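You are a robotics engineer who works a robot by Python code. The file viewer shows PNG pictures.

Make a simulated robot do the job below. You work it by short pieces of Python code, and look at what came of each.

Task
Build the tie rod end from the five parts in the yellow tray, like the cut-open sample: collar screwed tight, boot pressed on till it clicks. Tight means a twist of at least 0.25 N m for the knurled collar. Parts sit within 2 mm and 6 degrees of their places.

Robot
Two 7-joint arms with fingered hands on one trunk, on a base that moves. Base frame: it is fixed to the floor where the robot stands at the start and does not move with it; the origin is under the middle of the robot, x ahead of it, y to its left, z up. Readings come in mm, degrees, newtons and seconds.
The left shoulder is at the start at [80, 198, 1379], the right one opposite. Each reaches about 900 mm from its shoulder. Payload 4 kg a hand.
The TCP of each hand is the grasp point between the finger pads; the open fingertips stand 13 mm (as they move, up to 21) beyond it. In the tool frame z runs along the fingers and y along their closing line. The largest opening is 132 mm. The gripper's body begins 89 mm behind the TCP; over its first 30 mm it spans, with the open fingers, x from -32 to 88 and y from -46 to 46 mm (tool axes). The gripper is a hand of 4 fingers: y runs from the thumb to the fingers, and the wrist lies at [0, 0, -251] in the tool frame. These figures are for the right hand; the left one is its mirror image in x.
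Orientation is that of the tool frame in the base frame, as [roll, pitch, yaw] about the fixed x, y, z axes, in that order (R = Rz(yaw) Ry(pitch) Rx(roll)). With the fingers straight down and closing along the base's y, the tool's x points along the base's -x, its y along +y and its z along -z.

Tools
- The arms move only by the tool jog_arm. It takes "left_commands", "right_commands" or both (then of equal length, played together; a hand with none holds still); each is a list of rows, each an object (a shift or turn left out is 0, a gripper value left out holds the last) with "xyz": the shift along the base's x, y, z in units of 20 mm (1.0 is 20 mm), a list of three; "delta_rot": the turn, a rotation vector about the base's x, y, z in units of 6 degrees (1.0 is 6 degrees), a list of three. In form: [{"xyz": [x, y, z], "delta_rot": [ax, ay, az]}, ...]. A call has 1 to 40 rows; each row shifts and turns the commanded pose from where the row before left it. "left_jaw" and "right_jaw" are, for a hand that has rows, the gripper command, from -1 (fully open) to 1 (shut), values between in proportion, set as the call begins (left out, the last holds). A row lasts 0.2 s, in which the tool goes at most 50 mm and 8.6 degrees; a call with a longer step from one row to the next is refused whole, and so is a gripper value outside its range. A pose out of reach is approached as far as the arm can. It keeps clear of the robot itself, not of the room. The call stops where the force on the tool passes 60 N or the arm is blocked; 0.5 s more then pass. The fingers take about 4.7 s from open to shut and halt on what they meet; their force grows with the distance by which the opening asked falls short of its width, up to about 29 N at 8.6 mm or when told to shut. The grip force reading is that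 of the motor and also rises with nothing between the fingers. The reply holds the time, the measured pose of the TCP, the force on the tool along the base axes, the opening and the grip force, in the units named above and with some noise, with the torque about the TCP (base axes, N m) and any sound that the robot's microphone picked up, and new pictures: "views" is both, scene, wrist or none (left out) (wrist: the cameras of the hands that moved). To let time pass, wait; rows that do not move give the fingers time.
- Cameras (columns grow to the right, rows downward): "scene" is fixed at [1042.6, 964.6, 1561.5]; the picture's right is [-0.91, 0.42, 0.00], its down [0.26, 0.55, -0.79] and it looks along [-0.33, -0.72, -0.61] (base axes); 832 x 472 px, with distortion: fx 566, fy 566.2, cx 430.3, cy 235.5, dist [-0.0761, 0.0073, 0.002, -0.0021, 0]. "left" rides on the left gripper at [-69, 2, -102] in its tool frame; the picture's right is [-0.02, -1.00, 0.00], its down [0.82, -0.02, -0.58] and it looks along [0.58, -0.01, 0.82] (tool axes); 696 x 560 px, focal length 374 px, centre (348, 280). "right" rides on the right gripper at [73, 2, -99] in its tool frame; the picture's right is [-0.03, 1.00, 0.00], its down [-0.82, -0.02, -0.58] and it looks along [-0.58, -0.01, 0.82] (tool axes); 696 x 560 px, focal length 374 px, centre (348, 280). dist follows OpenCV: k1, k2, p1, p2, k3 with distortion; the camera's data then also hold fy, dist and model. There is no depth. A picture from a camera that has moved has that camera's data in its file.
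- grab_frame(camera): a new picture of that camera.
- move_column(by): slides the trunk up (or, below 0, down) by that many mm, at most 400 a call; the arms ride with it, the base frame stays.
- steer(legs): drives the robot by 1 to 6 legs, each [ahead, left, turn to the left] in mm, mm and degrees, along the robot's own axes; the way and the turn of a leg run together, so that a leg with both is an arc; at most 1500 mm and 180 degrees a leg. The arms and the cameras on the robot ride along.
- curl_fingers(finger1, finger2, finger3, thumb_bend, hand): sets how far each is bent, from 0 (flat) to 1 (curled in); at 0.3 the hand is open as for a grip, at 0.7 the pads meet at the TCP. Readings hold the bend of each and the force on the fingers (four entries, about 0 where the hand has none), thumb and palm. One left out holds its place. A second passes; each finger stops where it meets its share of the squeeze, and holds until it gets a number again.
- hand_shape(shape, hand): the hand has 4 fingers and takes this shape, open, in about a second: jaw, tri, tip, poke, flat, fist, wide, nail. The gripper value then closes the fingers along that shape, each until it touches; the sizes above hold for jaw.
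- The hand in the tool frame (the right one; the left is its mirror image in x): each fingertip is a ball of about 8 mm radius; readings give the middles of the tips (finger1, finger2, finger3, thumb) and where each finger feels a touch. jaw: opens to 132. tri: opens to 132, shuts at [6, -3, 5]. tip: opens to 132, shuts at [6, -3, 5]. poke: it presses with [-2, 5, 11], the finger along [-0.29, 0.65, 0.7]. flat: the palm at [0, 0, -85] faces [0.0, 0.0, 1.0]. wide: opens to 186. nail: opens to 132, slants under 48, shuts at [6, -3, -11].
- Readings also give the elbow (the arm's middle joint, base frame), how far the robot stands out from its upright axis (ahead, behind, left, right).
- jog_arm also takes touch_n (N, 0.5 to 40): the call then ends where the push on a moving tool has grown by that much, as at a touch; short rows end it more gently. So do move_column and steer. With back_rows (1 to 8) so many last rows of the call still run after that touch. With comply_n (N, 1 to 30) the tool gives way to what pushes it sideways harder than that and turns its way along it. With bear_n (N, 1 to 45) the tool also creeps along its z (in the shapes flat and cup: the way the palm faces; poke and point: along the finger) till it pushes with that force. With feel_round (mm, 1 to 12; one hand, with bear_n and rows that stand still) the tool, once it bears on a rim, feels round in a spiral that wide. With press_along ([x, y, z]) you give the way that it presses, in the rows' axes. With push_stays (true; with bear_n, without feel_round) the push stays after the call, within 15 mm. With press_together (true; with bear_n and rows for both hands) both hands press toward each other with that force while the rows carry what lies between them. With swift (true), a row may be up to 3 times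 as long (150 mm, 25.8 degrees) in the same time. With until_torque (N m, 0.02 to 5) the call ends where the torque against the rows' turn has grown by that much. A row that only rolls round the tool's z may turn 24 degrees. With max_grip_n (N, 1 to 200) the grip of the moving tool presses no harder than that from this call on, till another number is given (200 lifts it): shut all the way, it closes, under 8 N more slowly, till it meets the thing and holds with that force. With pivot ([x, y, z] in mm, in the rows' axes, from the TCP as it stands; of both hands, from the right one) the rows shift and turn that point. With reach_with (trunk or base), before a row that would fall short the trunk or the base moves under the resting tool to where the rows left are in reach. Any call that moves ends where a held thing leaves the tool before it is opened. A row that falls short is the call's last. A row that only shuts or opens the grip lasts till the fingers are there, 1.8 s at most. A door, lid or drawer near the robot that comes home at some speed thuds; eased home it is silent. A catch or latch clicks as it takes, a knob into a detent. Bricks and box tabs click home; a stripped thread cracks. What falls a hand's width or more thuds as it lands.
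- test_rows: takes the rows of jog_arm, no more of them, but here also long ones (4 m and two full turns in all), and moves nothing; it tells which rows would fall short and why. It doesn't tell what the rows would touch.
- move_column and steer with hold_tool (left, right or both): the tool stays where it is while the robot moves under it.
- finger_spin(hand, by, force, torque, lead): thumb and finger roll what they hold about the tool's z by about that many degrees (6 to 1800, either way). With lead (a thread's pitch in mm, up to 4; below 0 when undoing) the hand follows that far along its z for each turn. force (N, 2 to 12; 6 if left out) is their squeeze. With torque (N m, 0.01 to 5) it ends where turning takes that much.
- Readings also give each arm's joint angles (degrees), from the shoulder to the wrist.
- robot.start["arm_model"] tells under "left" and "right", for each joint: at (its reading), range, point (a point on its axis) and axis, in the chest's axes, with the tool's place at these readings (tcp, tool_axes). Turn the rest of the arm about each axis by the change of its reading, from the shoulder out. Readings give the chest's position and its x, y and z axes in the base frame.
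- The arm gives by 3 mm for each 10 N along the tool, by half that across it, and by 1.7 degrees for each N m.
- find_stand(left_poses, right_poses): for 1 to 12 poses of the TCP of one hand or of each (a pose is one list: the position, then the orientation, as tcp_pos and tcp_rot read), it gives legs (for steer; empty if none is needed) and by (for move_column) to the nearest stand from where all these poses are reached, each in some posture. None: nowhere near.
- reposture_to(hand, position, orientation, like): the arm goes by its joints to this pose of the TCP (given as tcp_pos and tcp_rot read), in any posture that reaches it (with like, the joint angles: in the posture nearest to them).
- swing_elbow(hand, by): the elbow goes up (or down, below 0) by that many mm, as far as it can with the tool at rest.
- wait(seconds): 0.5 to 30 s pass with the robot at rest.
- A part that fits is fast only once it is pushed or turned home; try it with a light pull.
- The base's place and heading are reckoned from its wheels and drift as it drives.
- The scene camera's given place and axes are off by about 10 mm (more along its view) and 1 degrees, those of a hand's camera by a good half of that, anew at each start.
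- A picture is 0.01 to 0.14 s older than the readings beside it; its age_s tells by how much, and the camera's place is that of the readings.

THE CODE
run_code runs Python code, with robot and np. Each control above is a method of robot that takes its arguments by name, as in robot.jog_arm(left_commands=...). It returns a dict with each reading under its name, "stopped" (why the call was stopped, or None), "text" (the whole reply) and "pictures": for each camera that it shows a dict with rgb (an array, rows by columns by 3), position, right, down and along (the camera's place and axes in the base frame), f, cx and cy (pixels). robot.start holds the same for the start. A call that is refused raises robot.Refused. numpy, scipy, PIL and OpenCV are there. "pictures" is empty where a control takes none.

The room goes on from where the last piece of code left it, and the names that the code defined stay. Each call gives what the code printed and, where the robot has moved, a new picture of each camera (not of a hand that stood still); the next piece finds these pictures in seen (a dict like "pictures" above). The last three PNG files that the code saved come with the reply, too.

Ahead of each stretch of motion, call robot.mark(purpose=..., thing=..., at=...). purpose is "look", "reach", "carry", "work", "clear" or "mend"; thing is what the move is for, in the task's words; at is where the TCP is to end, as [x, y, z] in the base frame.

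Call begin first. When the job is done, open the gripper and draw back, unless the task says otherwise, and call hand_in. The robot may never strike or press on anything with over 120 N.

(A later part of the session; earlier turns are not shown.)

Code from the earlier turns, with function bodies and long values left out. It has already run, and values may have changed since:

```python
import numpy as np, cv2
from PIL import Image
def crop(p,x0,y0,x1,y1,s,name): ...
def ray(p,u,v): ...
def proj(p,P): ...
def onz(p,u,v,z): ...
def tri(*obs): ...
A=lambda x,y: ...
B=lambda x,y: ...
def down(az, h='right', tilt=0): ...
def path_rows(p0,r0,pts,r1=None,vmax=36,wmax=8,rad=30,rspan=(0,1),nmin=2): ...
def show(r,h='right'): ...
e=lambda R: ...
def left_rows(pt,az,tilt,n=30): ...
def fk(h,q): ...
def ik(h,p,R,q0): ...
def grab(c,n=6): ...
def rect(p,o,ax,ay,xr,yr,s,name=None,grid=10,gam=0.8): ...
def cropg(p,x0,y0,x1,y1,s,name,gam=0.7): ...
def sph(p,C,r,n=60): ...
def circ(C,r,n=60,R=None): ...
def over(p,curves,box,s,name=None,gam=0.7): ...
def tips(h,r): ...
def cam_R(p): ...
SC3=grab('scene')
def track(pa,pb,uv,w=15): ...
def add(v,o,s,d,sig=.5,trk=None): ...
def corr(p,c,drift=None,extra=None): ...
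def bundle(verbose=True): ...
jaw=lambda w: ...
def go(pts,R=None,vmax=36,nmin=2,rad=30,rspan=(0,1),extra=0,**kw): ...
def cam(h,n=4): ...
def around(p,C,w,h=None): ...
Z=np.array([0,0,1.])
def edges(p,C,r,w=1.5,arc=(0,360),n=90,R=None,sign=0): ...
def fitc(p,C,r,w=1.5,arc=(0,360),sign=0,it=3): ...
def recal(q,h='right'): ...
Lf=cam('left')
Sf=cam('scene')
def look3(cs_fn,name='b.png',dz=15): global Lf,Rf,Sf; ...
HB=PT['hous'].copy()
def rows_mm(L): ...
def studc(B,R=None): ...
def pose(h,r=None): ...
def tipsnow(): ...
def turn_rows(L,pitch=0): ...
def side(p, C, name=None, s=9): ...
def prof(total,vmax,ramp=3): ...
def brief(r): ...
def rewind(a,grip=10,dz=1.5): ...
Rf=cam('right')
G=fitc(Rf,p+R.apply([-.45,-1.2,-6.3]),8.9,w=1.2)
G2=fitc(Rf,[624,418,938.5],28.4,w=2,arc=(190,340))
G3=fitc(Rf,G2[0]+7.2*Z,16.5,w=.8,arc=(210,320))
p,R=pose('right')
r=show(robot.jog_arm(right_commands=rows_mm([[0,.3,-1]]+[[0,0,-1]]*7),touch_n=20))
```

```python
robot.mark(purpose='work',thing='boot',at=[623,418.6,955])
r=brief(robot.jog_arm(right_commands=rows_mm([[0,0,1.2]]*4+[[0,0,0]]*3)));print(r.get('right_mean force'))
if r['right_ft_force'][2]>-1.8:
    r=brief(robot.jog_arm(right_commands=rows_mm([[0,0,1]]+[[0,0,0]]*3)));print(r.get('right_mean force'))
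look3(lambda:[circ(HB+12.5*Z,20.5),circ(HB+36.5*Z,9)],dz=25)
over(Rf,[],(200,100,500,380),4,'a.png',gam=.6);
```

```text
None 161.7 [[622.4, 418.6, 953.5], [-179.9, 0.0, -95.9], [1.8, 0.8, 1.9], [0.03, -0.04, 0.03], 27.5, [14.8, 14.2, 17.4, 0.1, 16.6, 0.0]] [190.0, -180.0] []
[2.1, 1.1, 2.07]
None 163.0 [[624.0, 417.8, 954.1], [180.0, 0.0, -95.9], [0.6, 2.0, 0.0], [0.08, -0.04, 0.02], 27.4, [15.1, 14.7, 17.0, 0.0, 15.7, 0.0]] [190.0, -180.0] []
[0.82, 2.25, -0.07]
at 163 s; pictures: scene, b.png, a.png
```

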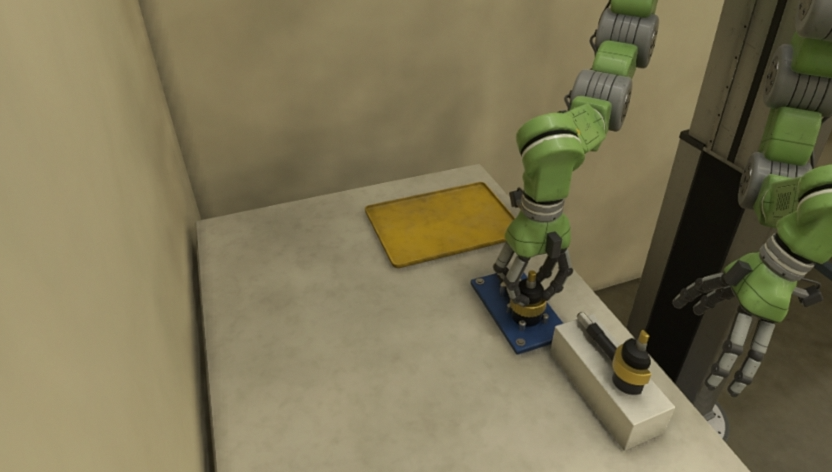

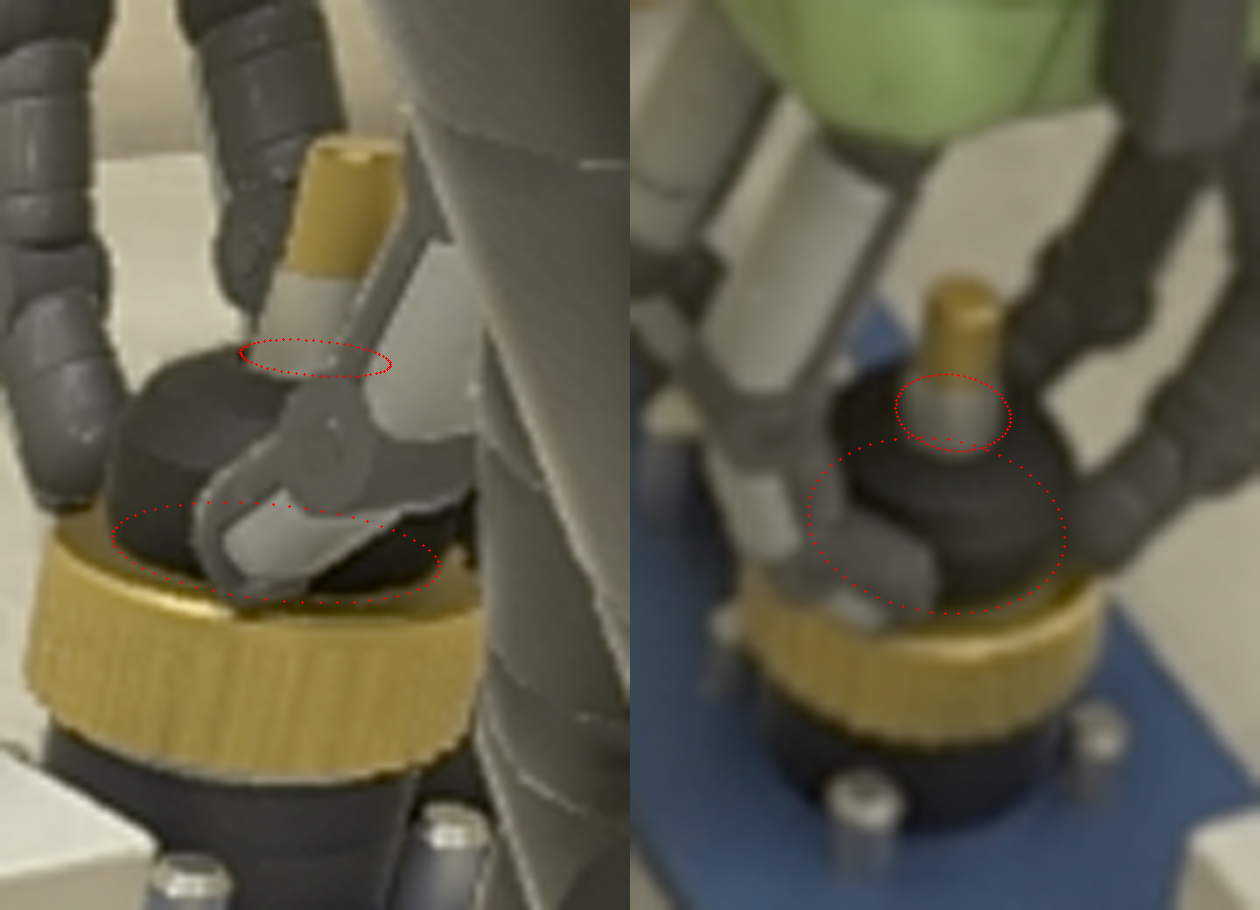

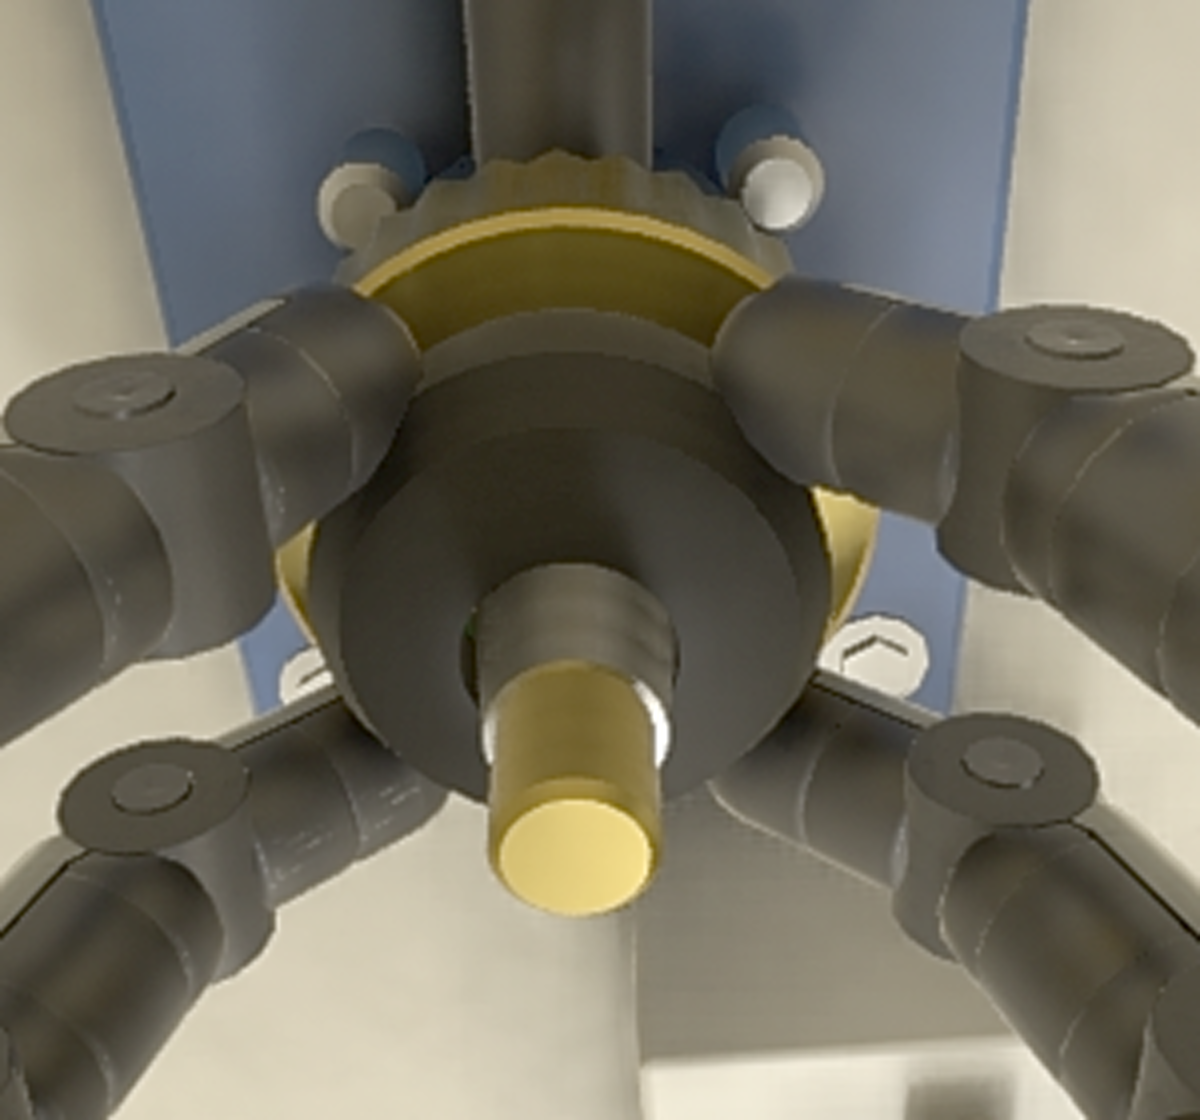

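```python
r=brief(robot.jog_arm(right_commands=rows_mm([[0,.2,1]]*2+[[0,0,0]]*3)));print(r.get('right_mean force'))
look3(lambda:[circ(HB+12.5*Z,20.5),circ(HB+36.5*Z,9)],dz=25)
```

```text
None 164.5 [[623.8, 417.8, 954.5], [180.0, 0.0, -95.9], [0.1, 0.4, -6.4], [0.08, 0.02, 0.0], 27.4, [14.9, 13.4, 16.1, 0.0, 16.1, 0.0]] [190.0, -180.0] []
[0.79, 0.19, -5.68]
at 164 s; pictures: scene, b.png
```

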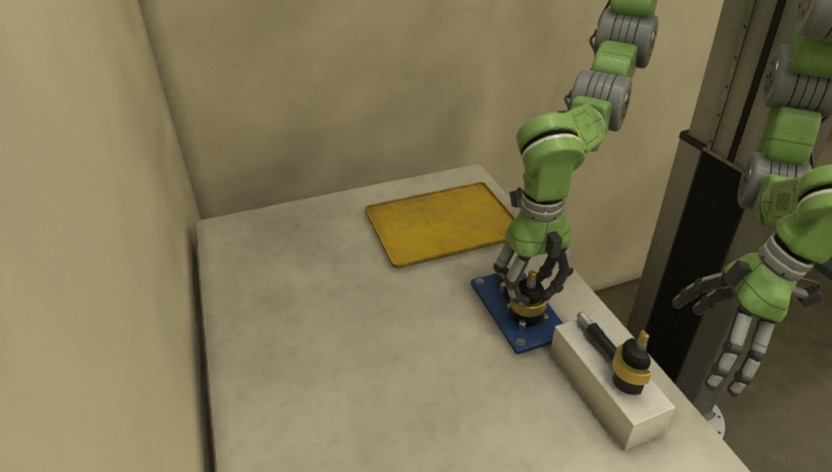

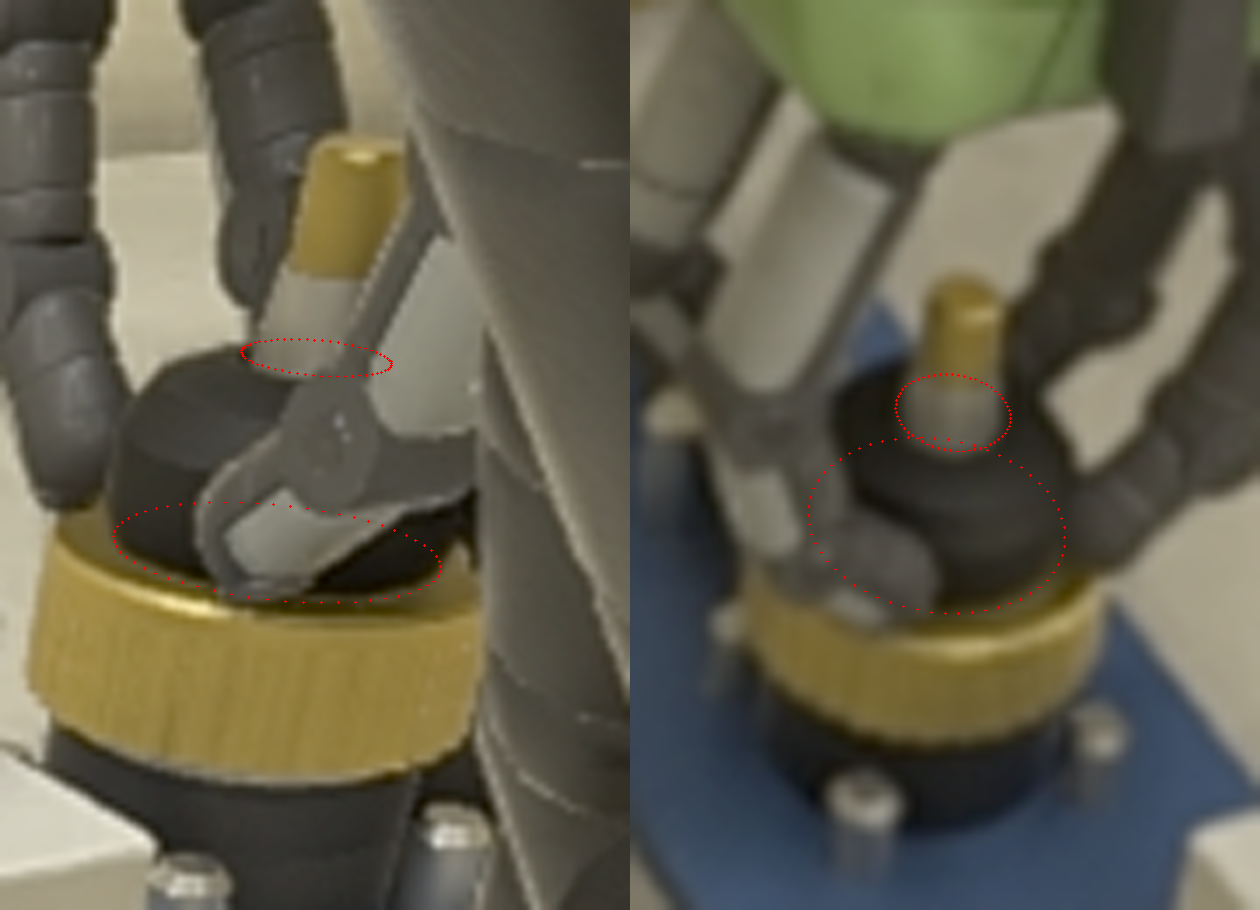

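```python
robot.mark(purpose='clear',thing='boot',at=[608,290,1020])
r=brief(robot.jog_arm(right_commands=rows_mm([[0,0,0]]),right_jaw=jaw(52)))
r=go([[623.8,417.8,1020],[608,290,1020]],None,rad=22,vmax=26,right_jaw=jaw(80))
HF=HB+[.9,.2,0]
prof_=[(96,5.5),(82,6.8),(72,9),(68.3,19),(62,22.4),(48,20.3),(47.5,29),(28,29)]
look3(lambda:[circ(HF+(h-35.5)*Z,rr,30) for h,rr in prof_],dz=15);print(side(Lf,HF))
Image.fromarray(over(Rf,[],around(Rf,HF+10*Z,150,170),6)[::-1,::-1]).save('a.png')
a=SC3['rgb'];b=Sf['rgb'];Image.fromarray(cv2.resize(np.hstack([a[150:460,350:700],b[150:460,350:700]]),None,fx=2,fy=2,interpolation=cv2.INTER_CUBIC)).save('c.png')
```

```text
None 166.7 [[620.8, 417.9, 954.0], [179.9, -0.1, -95.7], [-0.8, -0.1, -0.3], [-0.04, 0.0, -0.02], 53.8, [0.1, 0.0, 0.0, 0.0, 0.0, 0.0]] [190.0, -180.0] []
stopped: None | t 169.0
  tcp_pos [607.7, 291.2, 1023.0]
  tcp_rot [179.9, 0.0, -95.7]
  ft_force [-0.3, 0.3, 1.0]
  wrist_torque [-0.01, 0.01, 0.0]
  grip_width 76.9
  gripper_force 0.1
  finger forces [0.0, 0.0, 0.1, 0.0, 0.1, 0.0]
  fingertips [[17.9, 46.7, 5.5], [-18.3, 46.9, 4.6], [-18.2, -46.3, 5.2], [18.6, -47.8, 5.6]]
  joint angles [-24.7, -11.9, 75.0, 51.1, 116.8, 151.6, -32.8]
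 * right joints allow a turn about the tool's z of [210.0, -150.0]
{'step': 82.5, 'neck': 61.4, 'top': 47.7, 'bot': 28.3, 'shoulder': 24.5}
at 169 s; pictures: scene, right, b.png, a.png, c.png
```

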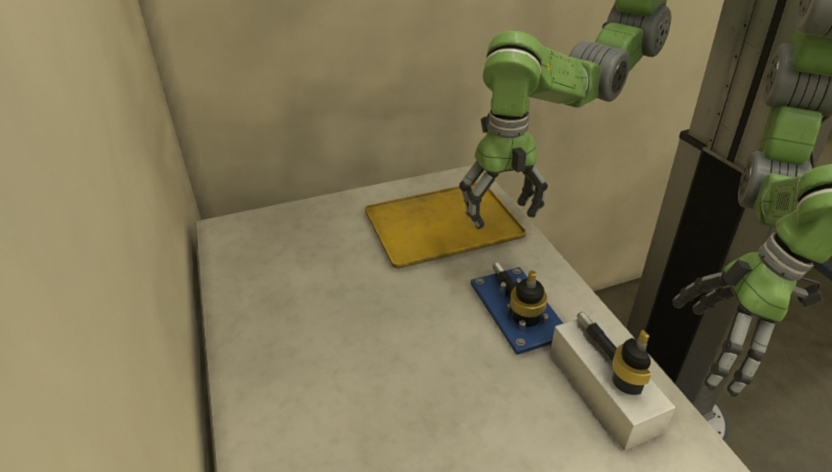

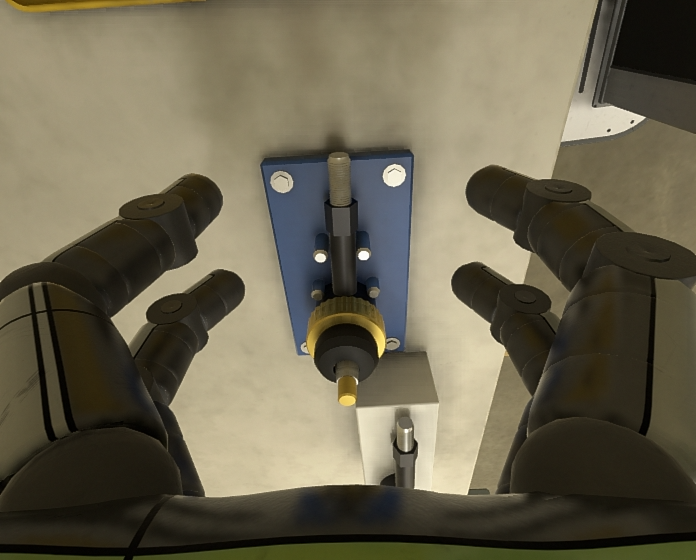

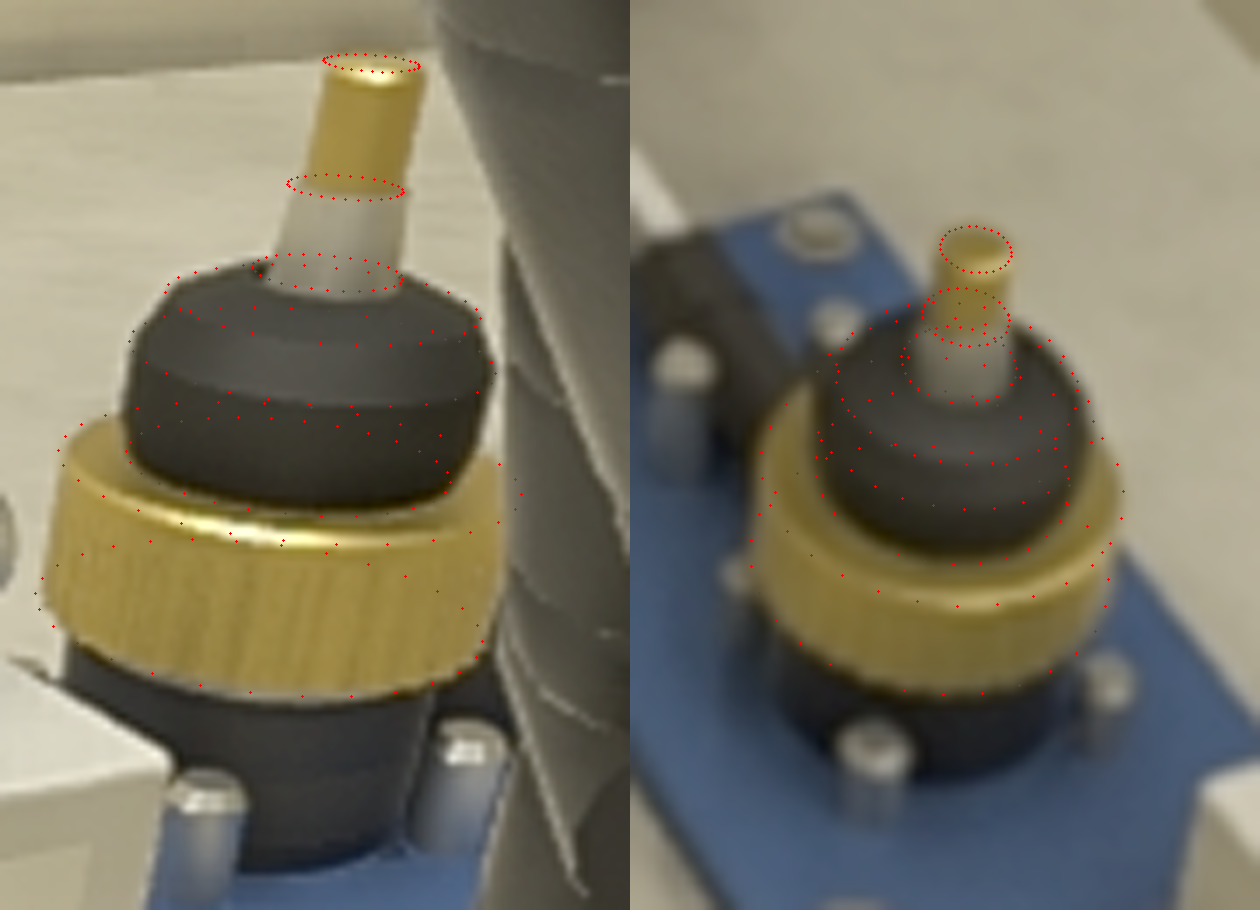

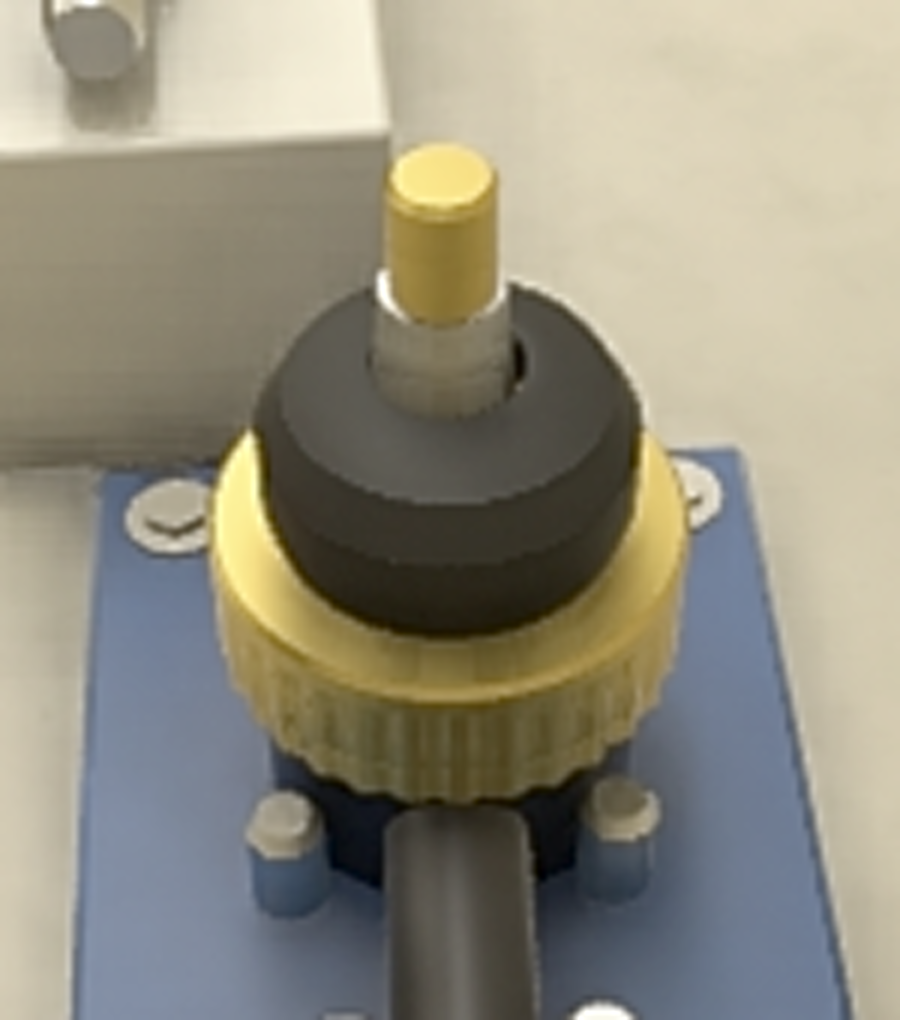

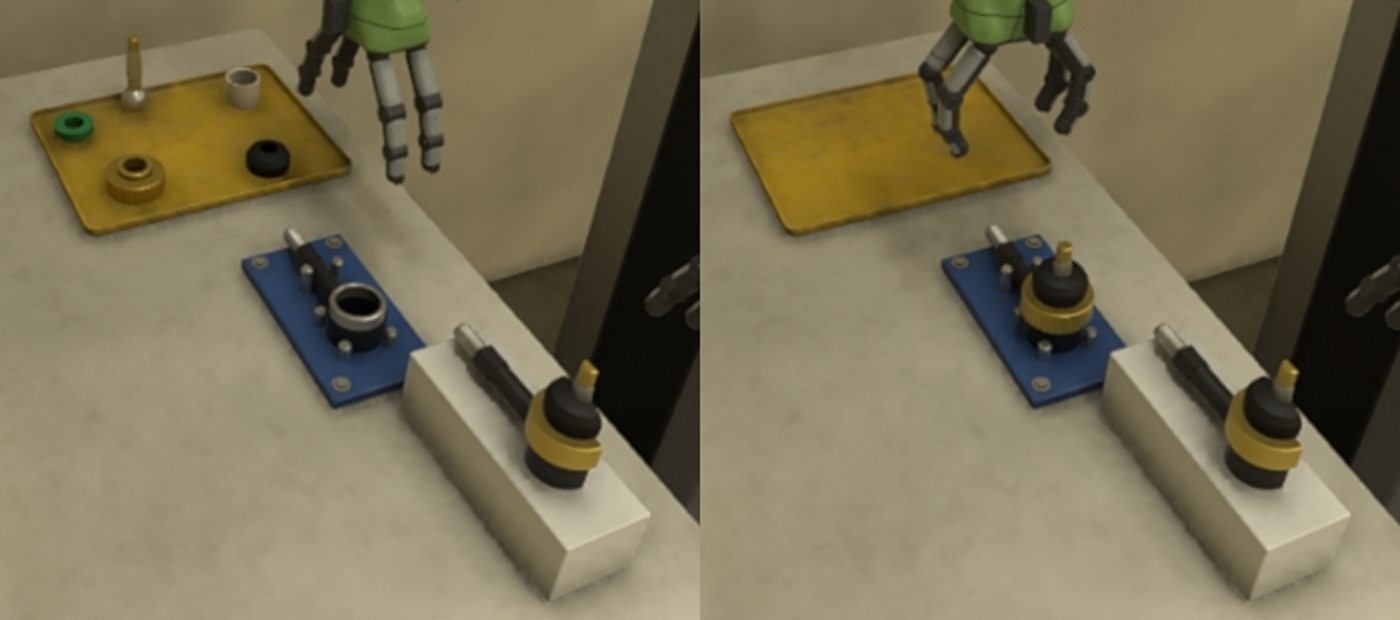

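Request:
hand_in()

```text
Handed in.
```

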